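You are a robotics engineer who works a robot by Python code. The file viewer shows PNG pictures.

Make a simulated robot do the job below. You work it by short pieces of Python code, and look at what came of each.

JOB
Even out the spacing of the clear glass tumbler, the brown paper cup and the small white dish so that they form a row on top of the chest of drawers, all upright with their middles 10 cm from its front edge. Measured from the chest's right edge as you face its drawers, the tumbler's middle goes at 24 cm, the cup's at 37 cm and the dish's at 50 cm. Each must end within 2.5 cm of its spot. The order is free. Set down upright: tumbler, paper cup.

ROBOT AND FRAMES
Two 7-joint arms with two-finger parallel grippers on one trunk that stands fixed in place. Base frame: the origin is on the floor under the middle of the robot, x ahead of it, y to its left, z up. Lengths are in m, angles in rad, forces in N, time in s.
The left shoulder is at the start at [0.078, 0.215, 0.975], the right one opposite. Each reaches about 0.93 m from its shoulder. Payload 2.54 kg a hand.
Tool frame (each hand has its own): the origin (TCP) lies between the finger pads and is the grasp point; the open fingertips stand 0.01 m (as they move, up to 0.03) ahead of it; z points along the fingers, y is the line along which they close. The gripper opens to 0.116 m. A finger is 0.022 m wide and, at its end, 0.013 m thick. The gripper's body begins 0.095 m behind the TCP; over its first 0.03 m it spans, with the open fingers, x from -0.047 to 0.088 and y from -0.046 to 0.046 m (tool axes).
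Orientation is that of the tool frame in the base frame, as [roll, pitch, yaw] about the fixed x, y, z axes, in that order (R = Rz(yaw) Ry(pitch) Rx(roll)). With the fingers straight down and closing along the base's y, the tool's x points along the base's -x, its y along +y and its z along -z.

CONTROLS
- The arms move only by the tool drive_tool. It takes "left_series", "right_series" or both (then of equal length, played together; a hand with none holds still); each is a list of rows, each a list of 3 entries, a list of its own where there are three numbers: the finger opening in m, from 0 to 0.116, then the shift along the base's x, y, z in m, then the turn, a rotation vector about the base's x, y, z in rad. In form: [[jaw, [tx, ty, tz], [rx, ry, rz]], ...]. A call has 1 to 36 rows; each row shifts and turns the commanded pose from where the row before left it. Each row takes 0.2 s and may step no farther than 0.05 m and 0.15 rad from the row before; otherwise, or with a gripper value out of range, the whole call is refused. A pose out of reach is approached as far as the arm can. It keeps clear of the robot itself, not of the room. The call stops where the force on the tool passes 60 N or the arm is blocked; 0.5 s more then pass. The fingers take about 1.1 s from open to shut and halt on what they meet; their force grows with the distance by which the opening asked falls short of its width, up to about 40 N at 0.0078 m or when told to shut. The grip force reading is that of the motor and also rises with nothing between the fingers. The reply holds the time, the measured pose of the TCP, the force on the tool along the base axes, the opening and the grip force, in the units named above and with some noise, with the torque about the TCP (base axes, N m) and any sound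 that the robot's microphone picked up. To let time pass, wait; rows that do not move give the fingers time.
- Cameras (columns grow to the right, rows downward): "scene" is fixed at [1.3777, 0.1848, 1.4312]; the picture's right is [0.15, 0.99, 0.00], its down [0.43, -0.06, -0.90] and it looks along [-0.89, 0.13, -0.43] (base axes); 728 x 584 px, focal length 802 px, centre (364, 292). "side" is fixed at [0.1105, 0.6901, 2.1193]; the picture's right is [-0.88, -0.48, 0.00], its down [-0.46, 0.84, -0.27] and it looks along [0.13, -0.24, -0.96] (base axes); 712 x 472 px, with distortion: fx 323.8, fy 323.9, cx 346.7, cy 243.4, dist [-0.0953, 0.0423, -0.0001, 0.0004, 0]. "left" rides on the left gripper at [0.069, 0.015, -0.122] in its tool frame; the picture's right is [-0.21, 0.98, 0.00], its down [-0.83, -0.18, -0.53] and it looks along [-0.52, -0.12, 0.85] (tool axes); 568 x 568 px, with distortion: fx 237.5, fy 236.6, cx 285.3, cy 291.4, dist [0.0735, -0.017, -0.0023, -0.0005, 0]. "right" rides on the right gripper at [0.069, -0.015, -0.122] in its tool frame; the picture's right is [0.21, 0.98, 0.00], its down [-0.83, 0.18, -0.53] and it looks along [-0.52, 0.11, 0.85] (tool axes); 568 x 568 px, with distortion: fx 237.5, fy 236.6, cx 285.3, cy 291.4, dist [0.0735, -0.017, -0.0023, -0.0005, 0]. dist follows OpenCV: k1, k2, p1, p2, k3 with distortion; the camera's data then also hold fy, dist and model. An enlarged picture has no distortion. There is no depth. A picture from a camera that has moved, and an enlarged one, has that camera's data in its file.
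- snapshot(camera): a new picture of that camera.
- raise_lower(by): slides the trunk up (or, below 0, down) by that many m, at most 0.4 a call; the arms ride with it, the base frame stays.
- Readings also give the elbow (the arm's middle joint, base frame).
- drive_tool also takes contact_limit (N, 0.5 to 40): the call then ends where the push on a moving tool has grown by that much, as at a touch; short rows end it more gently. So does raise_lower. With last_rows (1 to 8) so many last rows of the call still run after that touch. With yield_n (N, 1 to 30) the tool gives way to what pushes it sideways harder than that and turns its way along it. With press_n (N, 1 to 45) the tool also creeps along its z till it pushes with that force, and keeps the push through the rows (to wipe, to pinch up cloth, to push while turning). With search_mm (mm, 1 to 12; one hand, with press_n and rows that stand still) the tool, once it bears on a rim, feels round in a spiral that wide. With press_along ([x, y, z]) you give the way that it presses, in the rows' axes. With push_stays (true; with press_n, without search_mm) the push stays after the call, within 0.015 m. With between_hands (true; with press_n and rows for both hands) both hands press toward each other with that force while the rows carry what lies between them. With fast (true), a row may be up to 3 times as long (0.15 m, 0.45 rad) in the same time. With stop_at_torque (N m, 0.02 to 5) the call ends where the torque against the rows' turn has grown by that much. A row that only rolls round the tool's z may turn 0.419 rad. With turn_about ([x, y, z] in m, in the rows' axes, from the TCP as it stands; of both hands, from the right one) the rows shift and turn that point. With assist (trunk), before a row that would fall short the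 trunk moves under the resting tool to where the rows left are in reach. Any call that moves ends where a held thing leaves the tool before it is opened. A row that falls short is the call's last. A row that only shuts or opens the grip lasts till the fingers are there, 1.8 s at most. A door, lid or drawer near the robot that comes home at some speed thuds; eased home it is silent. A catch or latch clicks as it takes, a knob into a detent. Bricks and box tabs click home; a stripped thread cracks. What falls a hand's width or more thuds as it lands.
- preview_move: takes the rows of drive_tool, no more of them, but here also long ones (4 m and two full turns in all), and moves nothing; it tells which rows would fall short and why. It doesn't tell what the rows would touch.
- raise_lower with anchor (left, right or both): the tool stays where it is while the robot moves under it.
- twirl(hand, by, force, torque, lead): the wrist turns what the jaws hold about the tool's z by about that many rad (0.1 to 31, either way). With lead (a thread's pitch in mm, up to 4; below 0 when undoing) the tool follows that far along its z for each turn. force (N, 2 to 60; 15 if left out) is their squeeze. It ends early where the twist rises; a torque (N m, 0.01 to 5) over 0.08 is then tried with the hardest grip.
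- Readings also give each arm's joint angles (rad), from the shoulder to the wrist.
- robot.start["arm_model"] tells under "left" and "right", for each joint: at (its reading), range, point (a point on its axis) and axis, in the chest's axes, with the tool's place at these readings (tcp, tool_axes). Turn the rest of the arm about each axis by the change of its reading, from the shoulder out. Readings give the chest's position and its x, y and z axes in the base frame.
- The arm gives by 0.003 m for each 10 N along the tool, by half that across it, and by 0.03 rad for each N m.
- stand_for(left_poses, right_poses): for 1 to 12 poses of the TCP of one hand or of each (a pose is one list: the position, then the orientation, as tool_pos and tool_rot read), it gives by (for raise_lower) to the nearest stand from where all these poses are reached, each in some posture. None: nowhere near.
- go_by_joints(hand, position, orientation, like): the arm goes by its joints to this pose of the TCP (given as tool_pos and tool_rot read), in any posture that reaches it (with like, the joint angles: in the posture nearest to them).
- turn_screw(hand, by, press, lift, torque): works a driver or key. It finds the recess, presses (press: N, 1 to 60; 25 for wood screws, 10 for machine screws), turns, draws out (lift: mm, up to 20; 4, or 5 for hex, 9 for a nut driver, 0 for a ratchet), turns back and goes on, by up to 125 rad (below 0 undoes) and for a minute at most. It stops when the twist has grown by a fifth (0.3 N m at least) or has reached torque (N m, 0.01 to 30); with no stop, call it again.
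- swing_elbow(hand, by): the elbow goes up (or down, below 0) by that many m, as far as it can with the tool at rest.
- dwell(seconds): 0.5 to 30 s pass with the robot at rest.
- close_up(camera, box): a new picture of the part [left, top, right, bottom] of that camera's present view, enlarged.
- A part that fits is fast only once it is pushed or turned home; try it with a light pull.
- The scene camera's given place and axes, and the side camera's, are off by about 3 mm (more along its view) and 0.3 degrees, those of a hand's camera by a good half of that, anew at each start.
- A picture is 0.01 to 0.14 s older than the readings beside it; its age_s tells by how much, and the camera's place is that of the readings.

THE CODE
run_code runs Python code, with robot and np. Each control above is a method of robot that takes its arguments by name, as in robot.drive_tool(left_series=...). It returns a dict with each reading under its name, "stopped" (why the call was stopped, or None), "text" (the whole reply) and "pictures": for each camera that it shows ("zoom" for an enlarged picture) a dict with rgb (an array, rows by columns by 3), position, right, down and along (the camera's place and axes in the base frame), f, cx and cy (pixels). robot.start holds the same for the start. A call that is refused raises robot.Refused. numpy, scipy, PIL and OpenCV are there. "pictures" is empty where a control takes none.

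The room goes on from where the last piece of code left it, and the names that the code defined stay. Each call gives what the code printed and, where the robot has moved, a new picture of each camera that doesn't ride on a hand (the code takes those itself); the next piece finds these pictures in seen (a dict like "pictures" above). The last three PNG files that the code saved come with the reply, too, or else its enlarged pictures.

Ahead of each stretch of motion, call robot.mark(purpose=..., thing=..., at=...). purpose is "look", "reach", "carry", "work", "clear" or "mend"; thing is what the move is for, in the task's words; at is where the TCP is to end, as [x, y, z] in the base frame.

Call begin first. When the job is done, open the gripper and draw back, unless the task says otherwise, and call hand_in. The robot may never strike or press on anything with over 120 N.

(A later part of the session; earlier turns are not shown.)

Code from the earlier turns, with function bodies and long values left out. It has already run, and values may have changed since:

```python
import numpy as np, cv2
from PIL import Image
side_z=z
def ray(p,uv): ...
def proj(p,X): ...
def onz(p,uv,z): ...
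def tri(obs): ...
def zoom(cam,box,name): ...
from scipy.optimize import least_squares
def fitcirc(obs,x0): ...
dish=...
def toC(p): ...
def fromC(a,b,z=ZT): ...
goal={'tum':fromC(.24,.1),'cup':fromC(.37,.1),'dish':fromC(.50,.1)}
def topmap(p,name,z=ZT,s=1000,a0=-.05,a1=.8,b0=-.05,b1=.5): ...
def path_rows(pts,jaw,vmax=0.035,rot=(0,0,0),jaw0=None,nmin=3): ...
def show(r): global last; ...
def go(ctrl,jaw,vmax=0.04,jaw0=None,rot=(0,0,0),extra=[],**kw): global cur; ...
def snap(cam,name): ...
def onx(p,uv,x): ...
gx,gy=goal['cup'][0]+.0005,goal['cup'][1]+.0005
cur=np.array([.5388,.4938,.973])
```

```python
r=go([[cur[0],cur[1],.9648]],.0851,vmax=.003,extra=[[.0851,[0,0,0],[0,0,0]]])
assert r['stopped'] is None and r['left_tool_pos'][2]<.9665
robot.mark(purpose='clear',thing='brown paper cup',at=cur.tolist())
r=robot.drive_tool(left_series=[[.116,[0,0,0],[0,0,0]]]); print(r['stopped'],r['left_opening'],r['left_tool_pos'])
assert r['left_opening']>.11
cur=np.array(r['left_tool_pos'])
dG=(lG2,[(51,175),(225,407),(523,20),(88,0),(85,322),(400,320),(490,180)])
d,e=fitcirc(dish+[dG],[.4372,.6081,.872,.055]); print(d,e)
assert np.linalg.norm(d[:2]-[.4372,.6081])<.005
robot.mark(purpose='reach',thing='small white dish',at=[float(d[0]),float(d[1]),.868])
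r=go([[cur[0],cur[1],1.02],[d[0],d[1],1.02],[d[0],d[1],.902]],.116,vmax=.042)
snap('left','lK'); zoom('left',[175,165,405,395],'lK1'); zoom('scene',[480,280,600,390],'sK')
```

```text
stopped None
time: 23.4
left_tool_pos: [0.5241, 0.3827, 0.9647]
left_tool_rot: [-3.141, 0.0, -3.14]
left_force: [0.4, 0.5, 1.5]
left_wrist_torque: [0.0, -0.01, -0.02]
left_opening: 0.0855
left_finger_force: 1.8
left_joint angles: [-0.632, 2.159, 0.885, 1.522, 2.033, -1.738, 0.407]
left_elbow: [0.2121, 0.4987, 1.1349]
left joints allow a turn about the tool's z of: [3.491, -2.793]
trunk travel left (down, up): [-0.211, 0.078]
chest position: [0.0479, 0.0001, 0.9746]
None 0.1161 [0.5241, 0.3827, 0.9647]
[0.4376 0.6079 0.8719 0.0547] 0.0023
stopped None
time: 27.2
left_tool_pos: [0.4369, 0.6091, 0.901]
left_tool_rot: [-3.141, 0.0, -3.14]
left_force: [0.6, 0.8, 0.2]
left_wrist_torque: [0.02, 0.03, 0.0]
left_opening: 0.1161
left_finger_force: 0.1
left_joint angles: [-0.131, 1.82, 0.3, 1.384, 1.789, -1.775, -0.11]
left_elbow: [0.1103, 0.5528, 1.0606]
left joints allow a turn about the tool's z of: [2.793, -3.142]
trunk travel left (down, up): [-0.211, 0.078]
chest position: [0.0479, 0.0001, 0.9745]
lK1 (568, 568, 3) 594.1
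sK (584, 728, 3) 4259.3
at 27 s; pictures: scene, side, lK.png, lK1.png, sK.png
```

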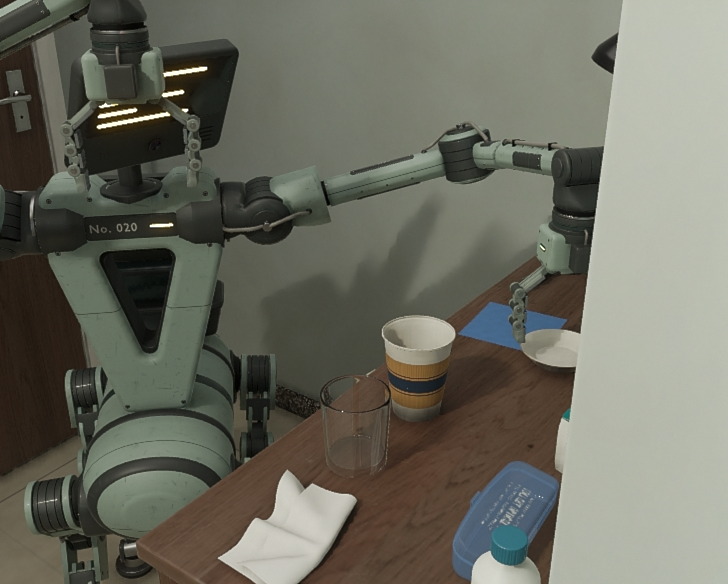

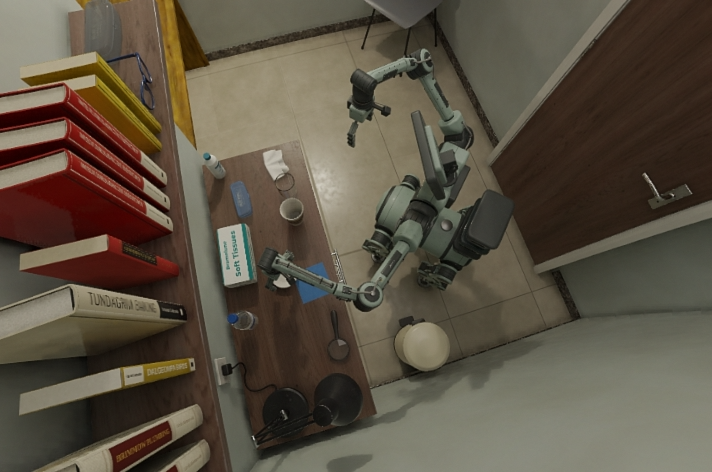

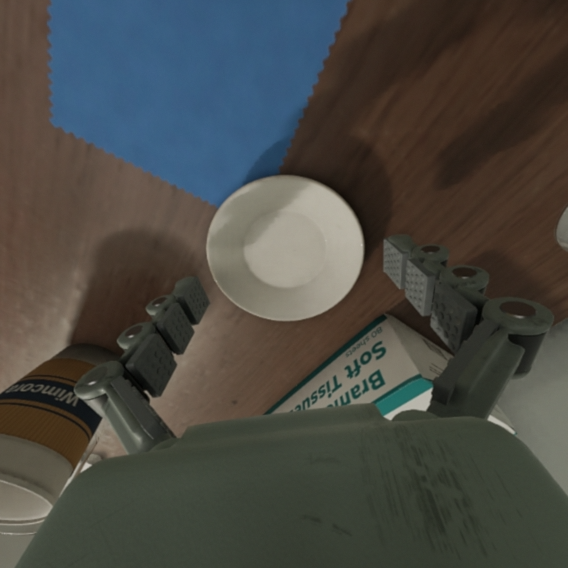

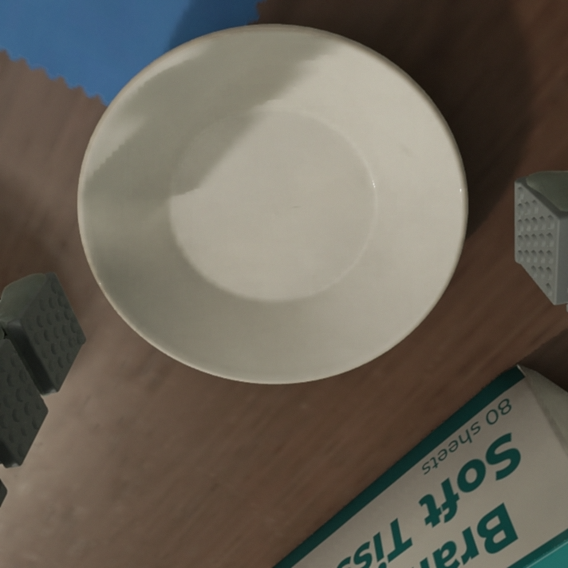

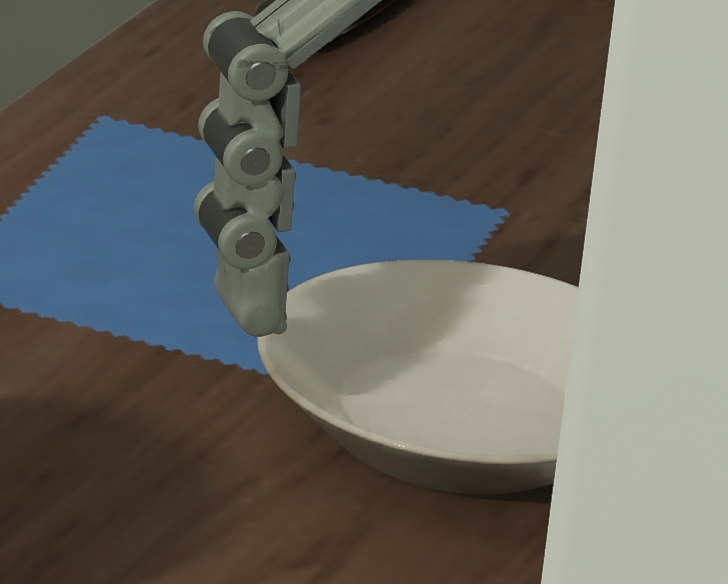

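```python
dK=(lK1,[(78,205),(468,207),(273,24),(272,384),(131,77),(412,330),(133,333),(414,79)])
print(fitcirc(dish+[dG,dK,dK],[.4372,.6081,.872,.055]))
print(fitcirc([dish[2],dG,dK],[.4372,.6081,.872,.055]))
def fit_fixr(ob,x0,R):
    p,pts=ob
    def res(x):
        P=np.array([onz(p,q,x[2]) for q in pts]); return np.linalg.norm(P[:,:2]-x[:2],axis=1)-R
    s=least_squares(res,x0); return s.x.round(4),np.abs(s.fun).max().round(4)
def tcp_from_cam(p):
    return p['position']-np.array([-.069,.015,.122])
x,e=fit_fixr(dK,[.437,.608,.872],.0548); print('dish',x,e,(x-tcp_from_cam(lK1)).round(4),tcp_from_cam(lK1))
x,e=fit_fixr((lF,[(123,228),(443,226),(283,85),(282,371)]),[.616,.29,.944],.0393); print('held tumbler',x,e,(x-tcp_from_cam(lF)).round(4))
x,e=fit_fixr((lH,[(97,245),(467,243),(282,79),(282,411)]),[.538,.493,.958],.045); print('held cup',x,e,(x-tcp_from_cam(lH)).round(4))
```

```text
(array([0.4379, 0.6082, 0.8716, 0.0544]), np.float64(0.0029))
(array([0.4388, 0.6084, 0.8699, 0.0548]), np.float64(0.0013))
dish [0.4388 0.6082 0.8699] 0.0005 [ 0.0016 -0.0005 -0.0325] [0.4372 0.6087 0.9024]
held tumbler [0.6175 0.2915 0.9431] 0.0001 [ 0.0004  0.0024 -0.0072]
held cup [0.5401 0.4943 0.9571] 0.0001 [-0.0001  0.0022 -0.0065]
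at 27 s; pictures: none, as the robot has not moved
```

```python
T=tcp_from_cam(lK1)
print('pad -y, scene', onx(sK,(286,328),T[0]+.011).round(4), onx(sK,(289,255),T[0]+.011).round(4))
pts=[(258,340),(290,290),(430,260),(578,287),(300,410),(400,452),(500,464),(555,460)]
for z in (.870,.872,.874):
    P=np.array([onz(sK,q,z) for q in pts]); s_=least_squares(lambda x:np.linalg.norm(P[:,:2]-x[:2],axis=1)-x[2],[.437,.608,.055]); print(z,s_.x.round(4),'edge y',round(s_.x[1]-s_.x[2],4))
for q in [(57,273),(86,336),(515,181),(515,256)]: print(q,(onz(lK1,q,T[2]-.0105)-T).round(4))
```

```text
pad -y, scene [0.4482 0.5513 0.8907] [0.4482 0.5502 0.9124]
0.87 [0.4355 0.6074 0.0555] edge y 0.5519
0.872 [0.4389 0.6059 0.0553] edge y 0.5506
0.874 [0.4422 0.6044 0.0551] edge y 0.5493
(57, 273) [-0.0098 -0.0538 -0.0105]
(86, 336) [ 0.0101 -0.054  -0.0105]
(515, 181) [-0.0099  0.0597 -0.0105]
(515, 256) [ 0.01    0.0597 -0.0105]
at 27 s; pictures: none, as the robot has not moved
```

```python
p=robot.snapshot(camera='left')['pictures']['left']; print(tcp_from_cam(p),cur)
r=go([[.4387,.6058,.894],[.4387,.6058,.885]],.116,vmax=.010)
zoom('left',[175,165,405,395],'lL1'); zoom('scene',[480,280,600,390],'sL'); print(tcp_from_cam(lL1))
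```

```text
[0.4372 0.6087 0.9024] [0.4376 0.6079 0.902 ]
stopped None
time: 28.2
left_tool_pos: [0.4385, 0.6067, 0.885]
left_tool_rot: [-3.141, 0.0, -3.14]
left_force: [-0.7, 0.4, 0.2]
left_wrist_torque: [0.02, 0.0, 0.01]
left_opening: 0.1161
left_finger_force: 0.0
left_joint angles: [-0.133, 1.796, 0.288, 1.412, 1.77, -1.752, -0.093]
left_elbow: [0.1059, 0.5573, 1.0542]
left joints allow a turn about the tool's z of: [2.793, -3.142]
trunk travel left (down, up): [-0.211, 0.078]
chest position: [0.0479, 0.0002, 0.9745]
lL1 (568, 568, 3) 594.1
sL (584, 728, 3) 4259.3
[0.4387 0.6059 0.8849]
at 28 s; pictures: scene, side, lL1.png, sL.png
```

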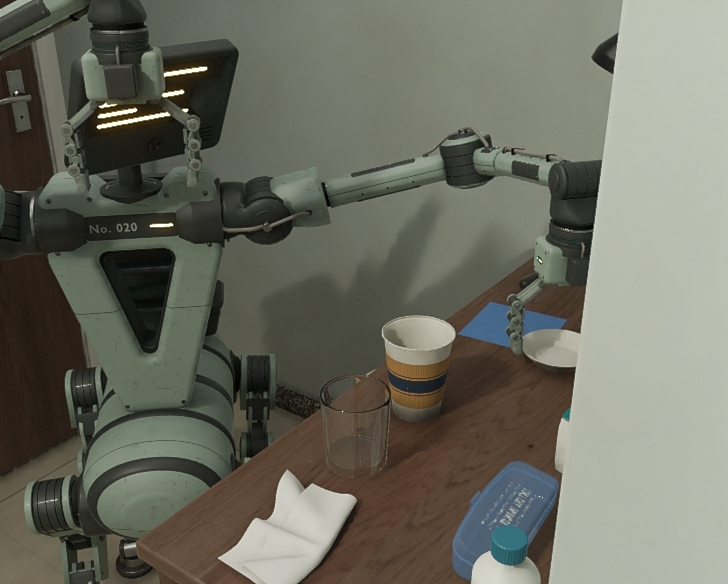

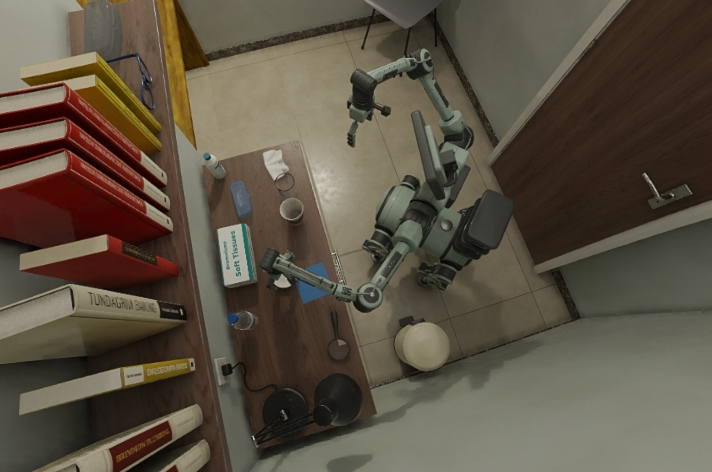

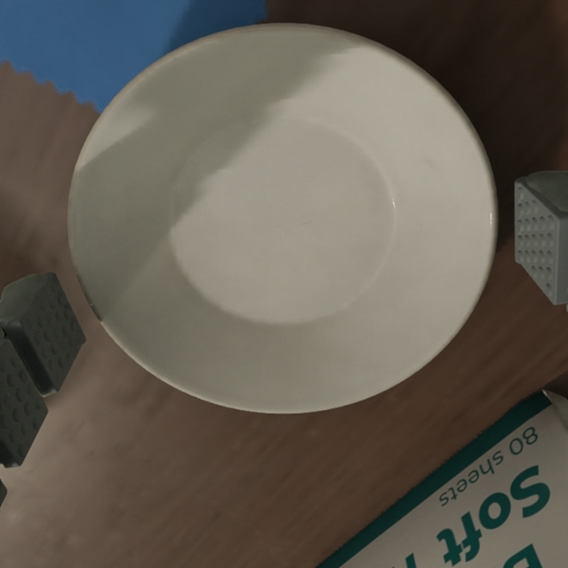

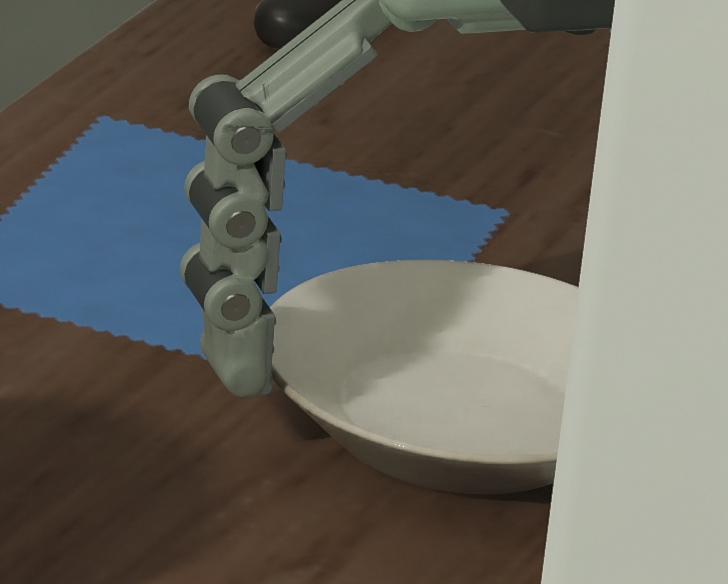

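```python
x,e=fit_fixr((lL1,[(67,218),(498,218),(283,23),(283,414)]),[.437,.608,.872],.0548); print((x-tcp_from_cam(lL1)).round(4))
r=go([[.4387,.6058,.869]],.116,vmax=.006,contact_limit=4)
if r['stopped'] is None:
    r=robot.drive_tool(left_series=[[.102,[0,0,0],[0,0,0]]]); show(r)
zoom('left',[175,165,405,395],'lM1'); zoom('scene',[480,280,600,390],'sM')
```

```text
[ 0.0003  0.0026 -0.0159]
stopped None
time: 29.6
left_tool_pos: [0.4381, 0.6051, 0.8686]
left_tool_rot: [-3.139, 0.0, -3.14]
left_force: [0.2, 0.0, 0.4]
left_wrist_torque: [-0.03, -0.01, -0.01]
left_opening: 0.1161
left_finger_force: 0.1
left_joint angles: [-0.136, 1.772, 0.274, 1.429, 1.751, -1.731, -0.086]
left_elbow: [0.1055, 0.5527, 1.0459]
left joints allow a turn about the tool's z of: [2.793, -3.142]
trunk travel left (down, up): [-0.211, 0.078]
chest position: [0.0479, 0.0001, 0.9745]
stopped None
time: 31.0
left_tool_pos: [0.4394, 0.6066, 0.8691]
left_tool_rot: [-3.139, -0.001, -3.14]
left_force: [0.3, 0.1, -0.7]
left_mean force: [0.13, 0.05, 0.37]
left_wrist_torque: [-0.03, 0.03, 0.02]
left_opening: 0.1088
left_finger_force: 31.2
left_joint angles: [-0.138, 1.773, 0.276, 1.428, 1.754, -1.731, -0.086]
left_elbow: [0.1067, 0.5577, 1.0491]
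left joints allow a turn about the tool's z of: [2.793, -3.142]
trunk travel left (down, up): [-0.211, 0.078]
chest position: [0.0479, 0.0001, 0.9745]
lM1 (568, 568, 3) 594.1
sM (584, 728, 3) 4259.3
at 31 s; pictures: scene, side, lM1.png, sM.png
```

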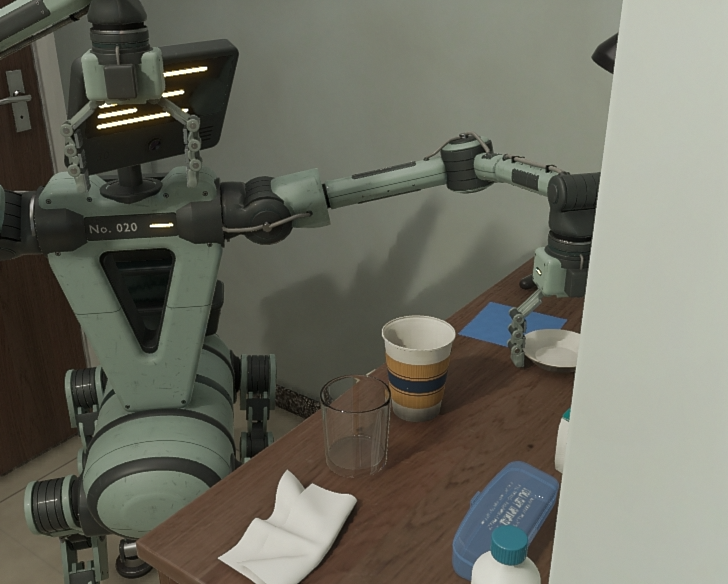

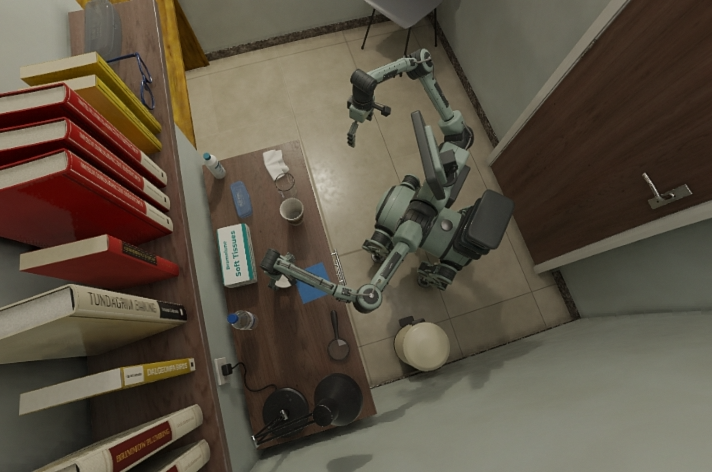

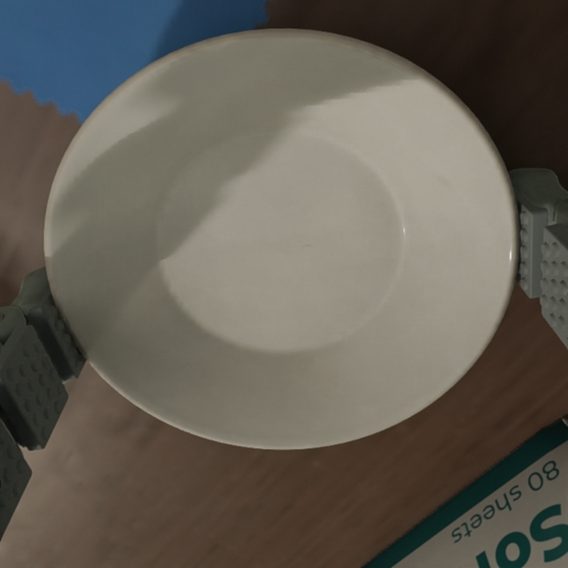

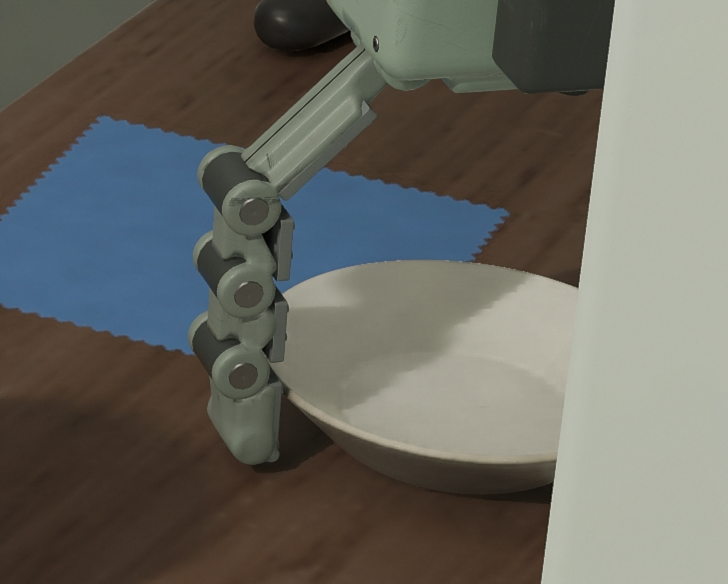

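```python
gx,gy=goal['dish'][0]+.0005,goal['dish'][1]
robot.mark(purpose='carry',thing='small white dish',at=[gx,gy,.869])
r=go([[cur[0],cur[1],.895],[gx,gy,.895],[gx,gy,.875]],.102,vmax=.022)
zoom('left',[175,165,405,395],'lN1'); zoom('scene',[380,250,570,420],'sN')
```

```text
stopped None
time: 33.5
left_tool_pos: [0.4321, 0.474, 0.8745]
left_tool_rot: [-3.139, -0.001, -3.14]
left_force: [-0.5, 0.1, -0.9]
left_wrist_torque: [0.01, -0.02, -0.01]
left_opening: 0.1088
left_finger_force: 31.0
left_joint angles: [-0.094, 1.799, 0.297, 1.803, 1.843, -1.709, 0.298]
left_elbow: [0.103, 0.5551, 1.056]
left joints allow a turn about the tool's z of: [3.316, -3.142]
trunk travel left (down, up): [-0.211, 0.078]
chest position: [0.048, 0.0002, 0.9745]
lN1 (568, 568, 3) 594.1
sN (584, 728, 3) 2756.0
at 34 s; pictures: scene, side, lN1.png, sN.png
```

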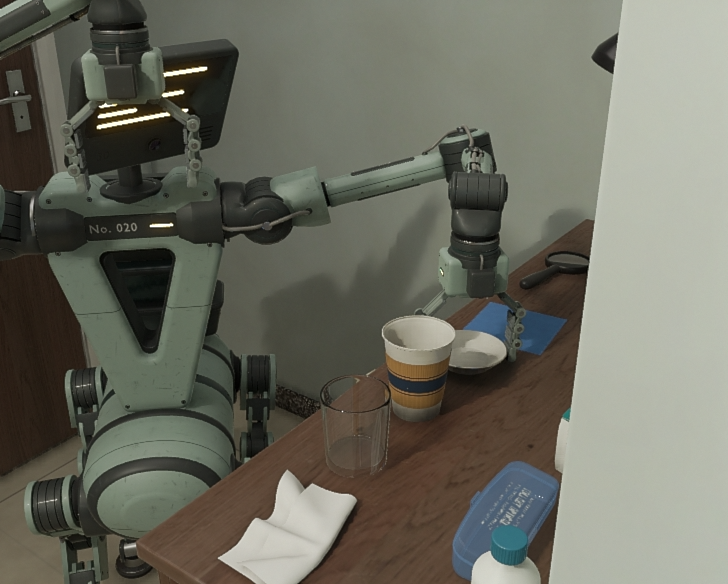

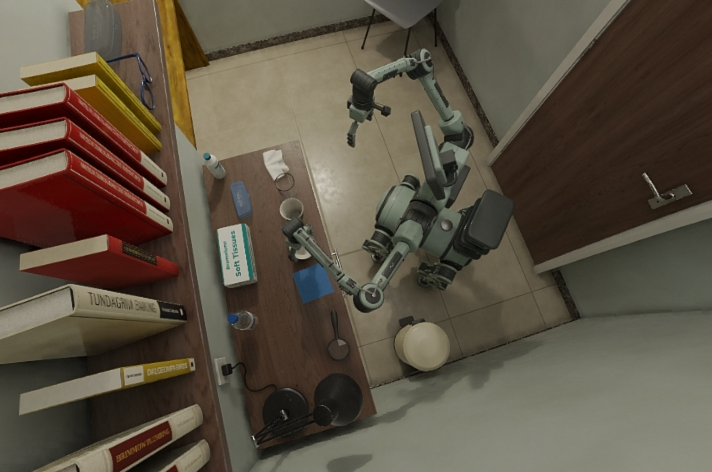

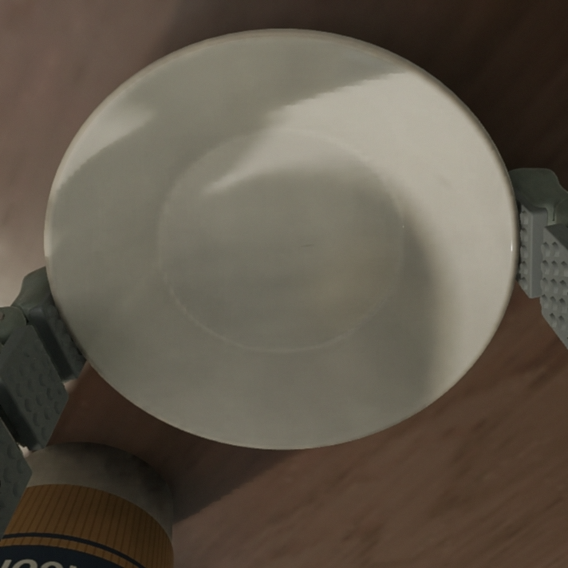

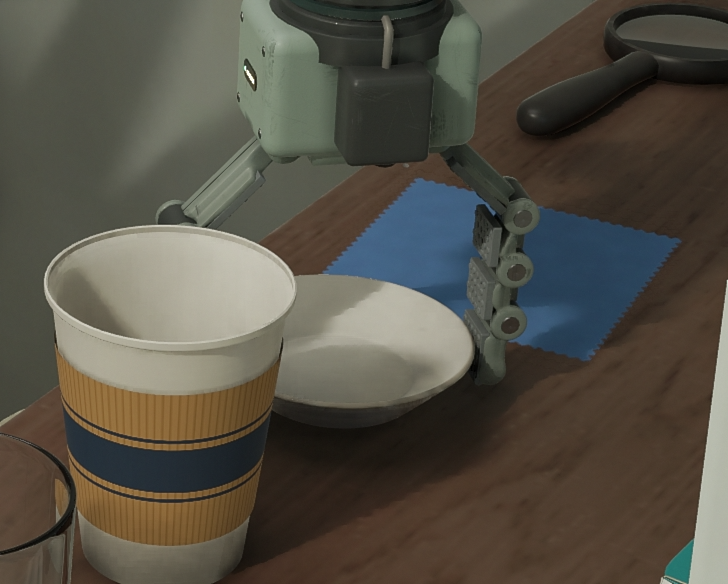

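```python
r=go([[cur[0],cur[1],.8685]],.102,vmax=.003,extra=[[.102,[0,0,0],[0,0,0]]])
assert r['stopped'] is None and r['left_tool_pos'][2]<.8705
end=[.33,.42,1.05]
robot.mark(purpose='clear',thing='small white dish',at=end)
r=robot.drive_tool(left_series=[[.116,[0,0,0],[0,0,0]]]); print(r['stopped'],r['left_opening'],r['left_tool_pos'])
assert r['left_opening']>.115
up=[[.116,[0,0,dz],[0,0,0]] for dz in (.003,.007,.011,.016)]
P0=cur+[0,0,.037]; P1=np.array([cur[0],cur[1],1.02]); P2=np.array(end)
t=np.array([0,.1,.23,.38,.54,.69,.82,.92,.98,1.])[:,None]
Q=(1-t)**2*P0+2*t*(1-t)*P1+t**2*P2
rows=up+[[.116,d.tolist(),[0,0,0]] for d in np.diff(Q,axis=0)]
print(np.linalg.norm(np.diff(Q,axis=0),axis=1).round(3), robot.preview_move(left_series=rows)['text'])
r=robot.drive_tool(left_series=rows); show(r); cur=P2
zoom('side',[225,135,375,300],'sdF'); zoom('scene',[300,290,540,490],'scF'); snap('left','lZ')
```

```text
stopped None
time: 34.6
left_tool_pos: [0.4308, 0.475, 0.8692]
left_tool_rot: [-3.139, -0.001, -3.14]
left_force: [-0.1, 0.0, 0.9]
left_wrist_torque: [-0.03, 0.02, 0.03]
left_opening: 0.1088
left_finger_force: 30.8
left_joint angles: [-0.098, 1.792, 0.291, 1.808, 1.834, -1.702, 0.298]
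left_elbow: [0.1021, 0.5566, 1.0567]
left joints allow a turn about the tool's z of: [3.316, -3.142]
trunk travel left (down, up): [-0.211, 0.078]
chest position: [0.0479, 0.0001, 0.9745]
None 0.116 [0.4322, 0.4761, 0.8683]
[0.022 0.027 0.029 0.03  0.028 0.026 0.022 0.014 0.005] every row is in reach
stopped None
time: 38.4
left_tool_pos: [0.3307, 0.421, 1.048]
left_tool_rot: [-3.139, 0.0, -3.14]
left_force: [0.4, 0.1, 0.4]
left_wrist_torque: [0.02, 0.02, 0.02]
left_opening: 0.116
left_finger_force: 0.1
left_joint angles: [0.394, 2.208, 0.087, 1.845, 2.314, -1.857, 0.283]
left_elbow: [0.0161, 0.4958, 1.1769]
left joints allow a turn about the tool's z of: [3.316, -2.967]
trunk travel left (down, up): [-0.211, 0.078]
chest position: [0.0471, 0.0002, 0.9734]
sdF (475, 712, 3) 912.9
scF (584, 728, 3) 2342.6
at 38 s; pictures: scene, side, sdF.png, scF.png, lZ.png
```

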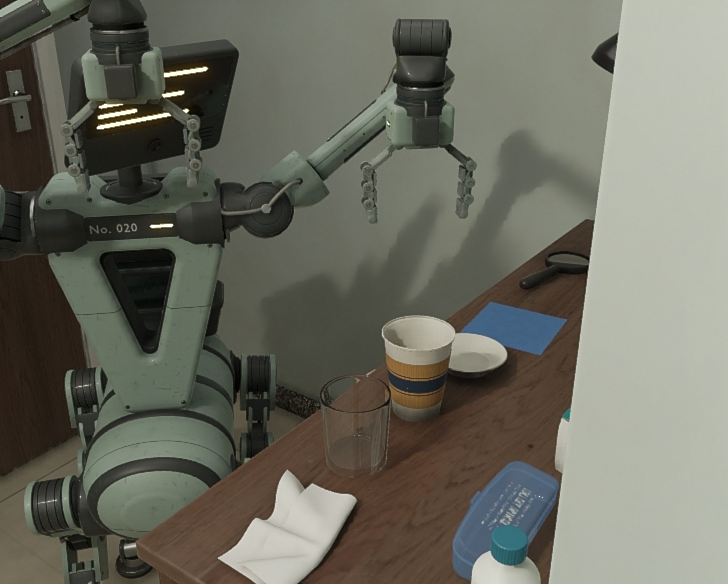

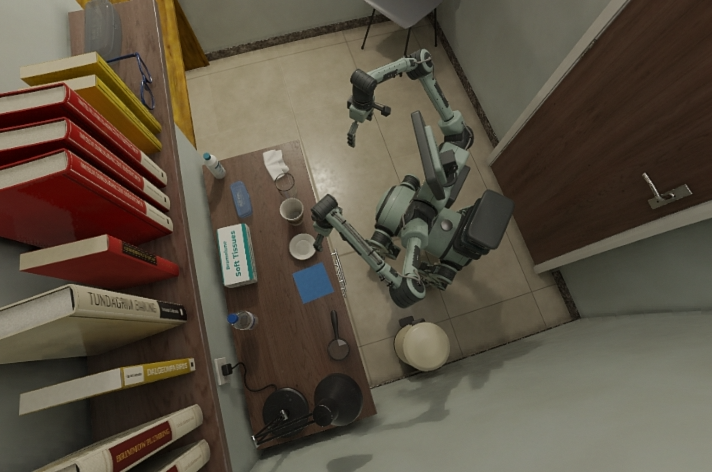

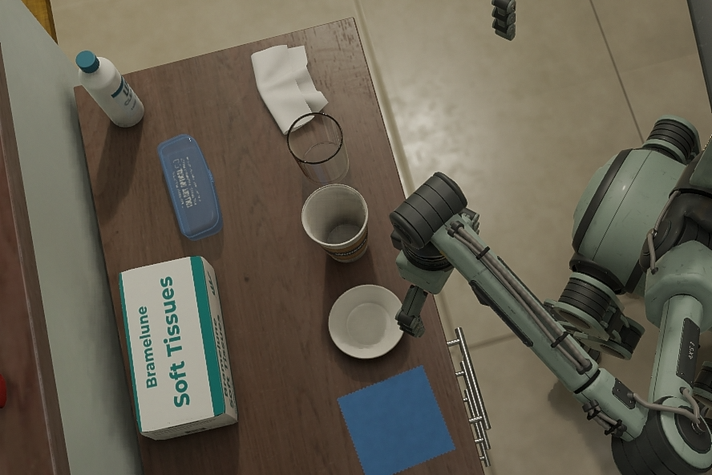

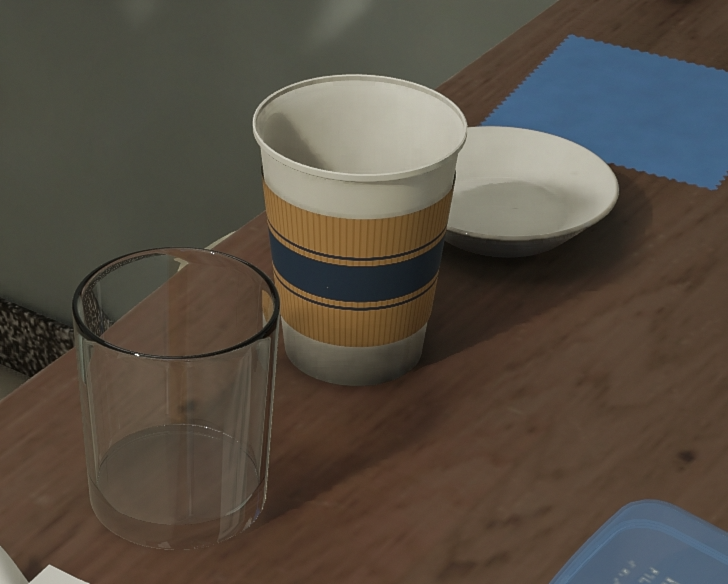

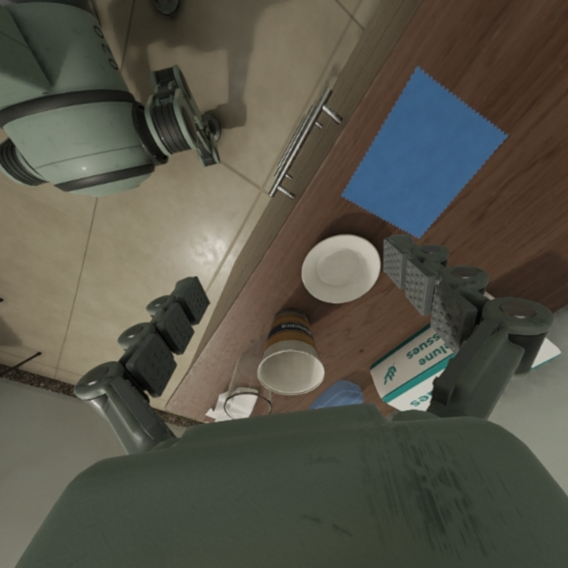

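```python
a=fitcirc([(scF,[(72,305),(280,300),(177,247),(175,358)]),(sdF,[(286,138),(343,138),(315,111),(315,164)])],[.616,.291,.938,.039]);print('tumbler',a,toC(a[0]).round(3))
a=fitcirc([(scF,[(252,126),(468,126),(360,74),(360,181)]),(sdF,[(301,214),(369,214),(335,183),(335,246)]),(lZ,[(257,373),(324,372),(290,349),(290,395)])],[.524,.383,.958,.045]);print('cup',a,toC(a[0]).round(3))
a=fitcirc([(scF,[(619,187),(490,126),(505,240),(585,228)]),(sdF,[(328,321),(367,284),(367,359)]),(lZ,[(301,270),(381,265),(343,234),(338,303)])],[.432,.475,.87,.055]);print('dish',a,toC(a[0]).round(3))
sf=robot.close_up(camera='side',box=[180,120,400,340])['pictures']['zoom']
Image.fromarray(((sf['rgb'].astype(int)+side_z['rgb'])//2).astype(np.uint8)).save('blend.png')
topmap(sf,'mapF'); zoom('left',[240,300,340,400],'lZ1')
```

```text
tumbler (array([0.6165, 0.2907, 0.9389, 0.0406]), np.float64(0.0012)) [0.24 0.1 ]
cup (array([0.5228, 0.3829, 0.9576, 0.0459]), np.float64(0.0021)) [0.371 0.099]
dish (array([0.43  , 0.4761, 0.871 , 0.0548]), np.float64(0.0008)) [0.503 0.1  ]
lZ1 (568, 568, 3) 1353.3
at 38 s; pictures: blend.png, mapF.png, lZ1.png
```

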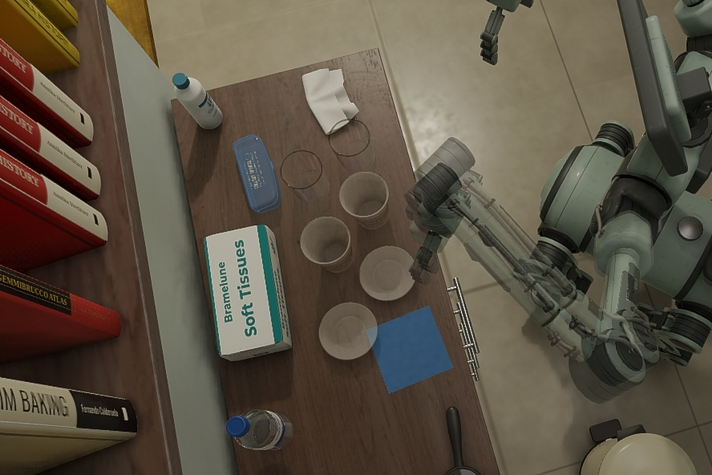

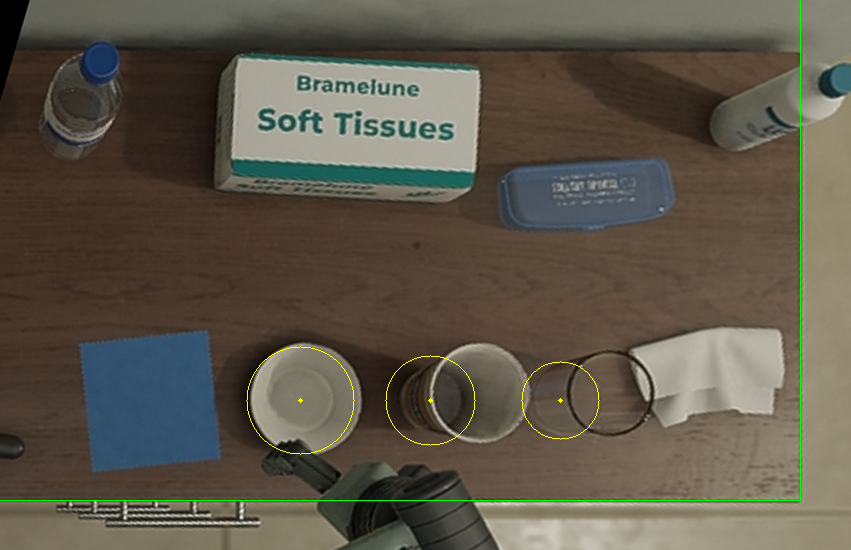

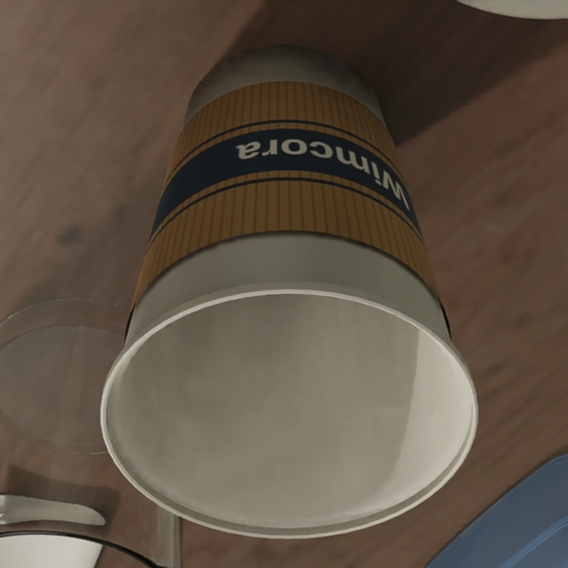

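Request:
hand_in()

```text
Handed in.
```

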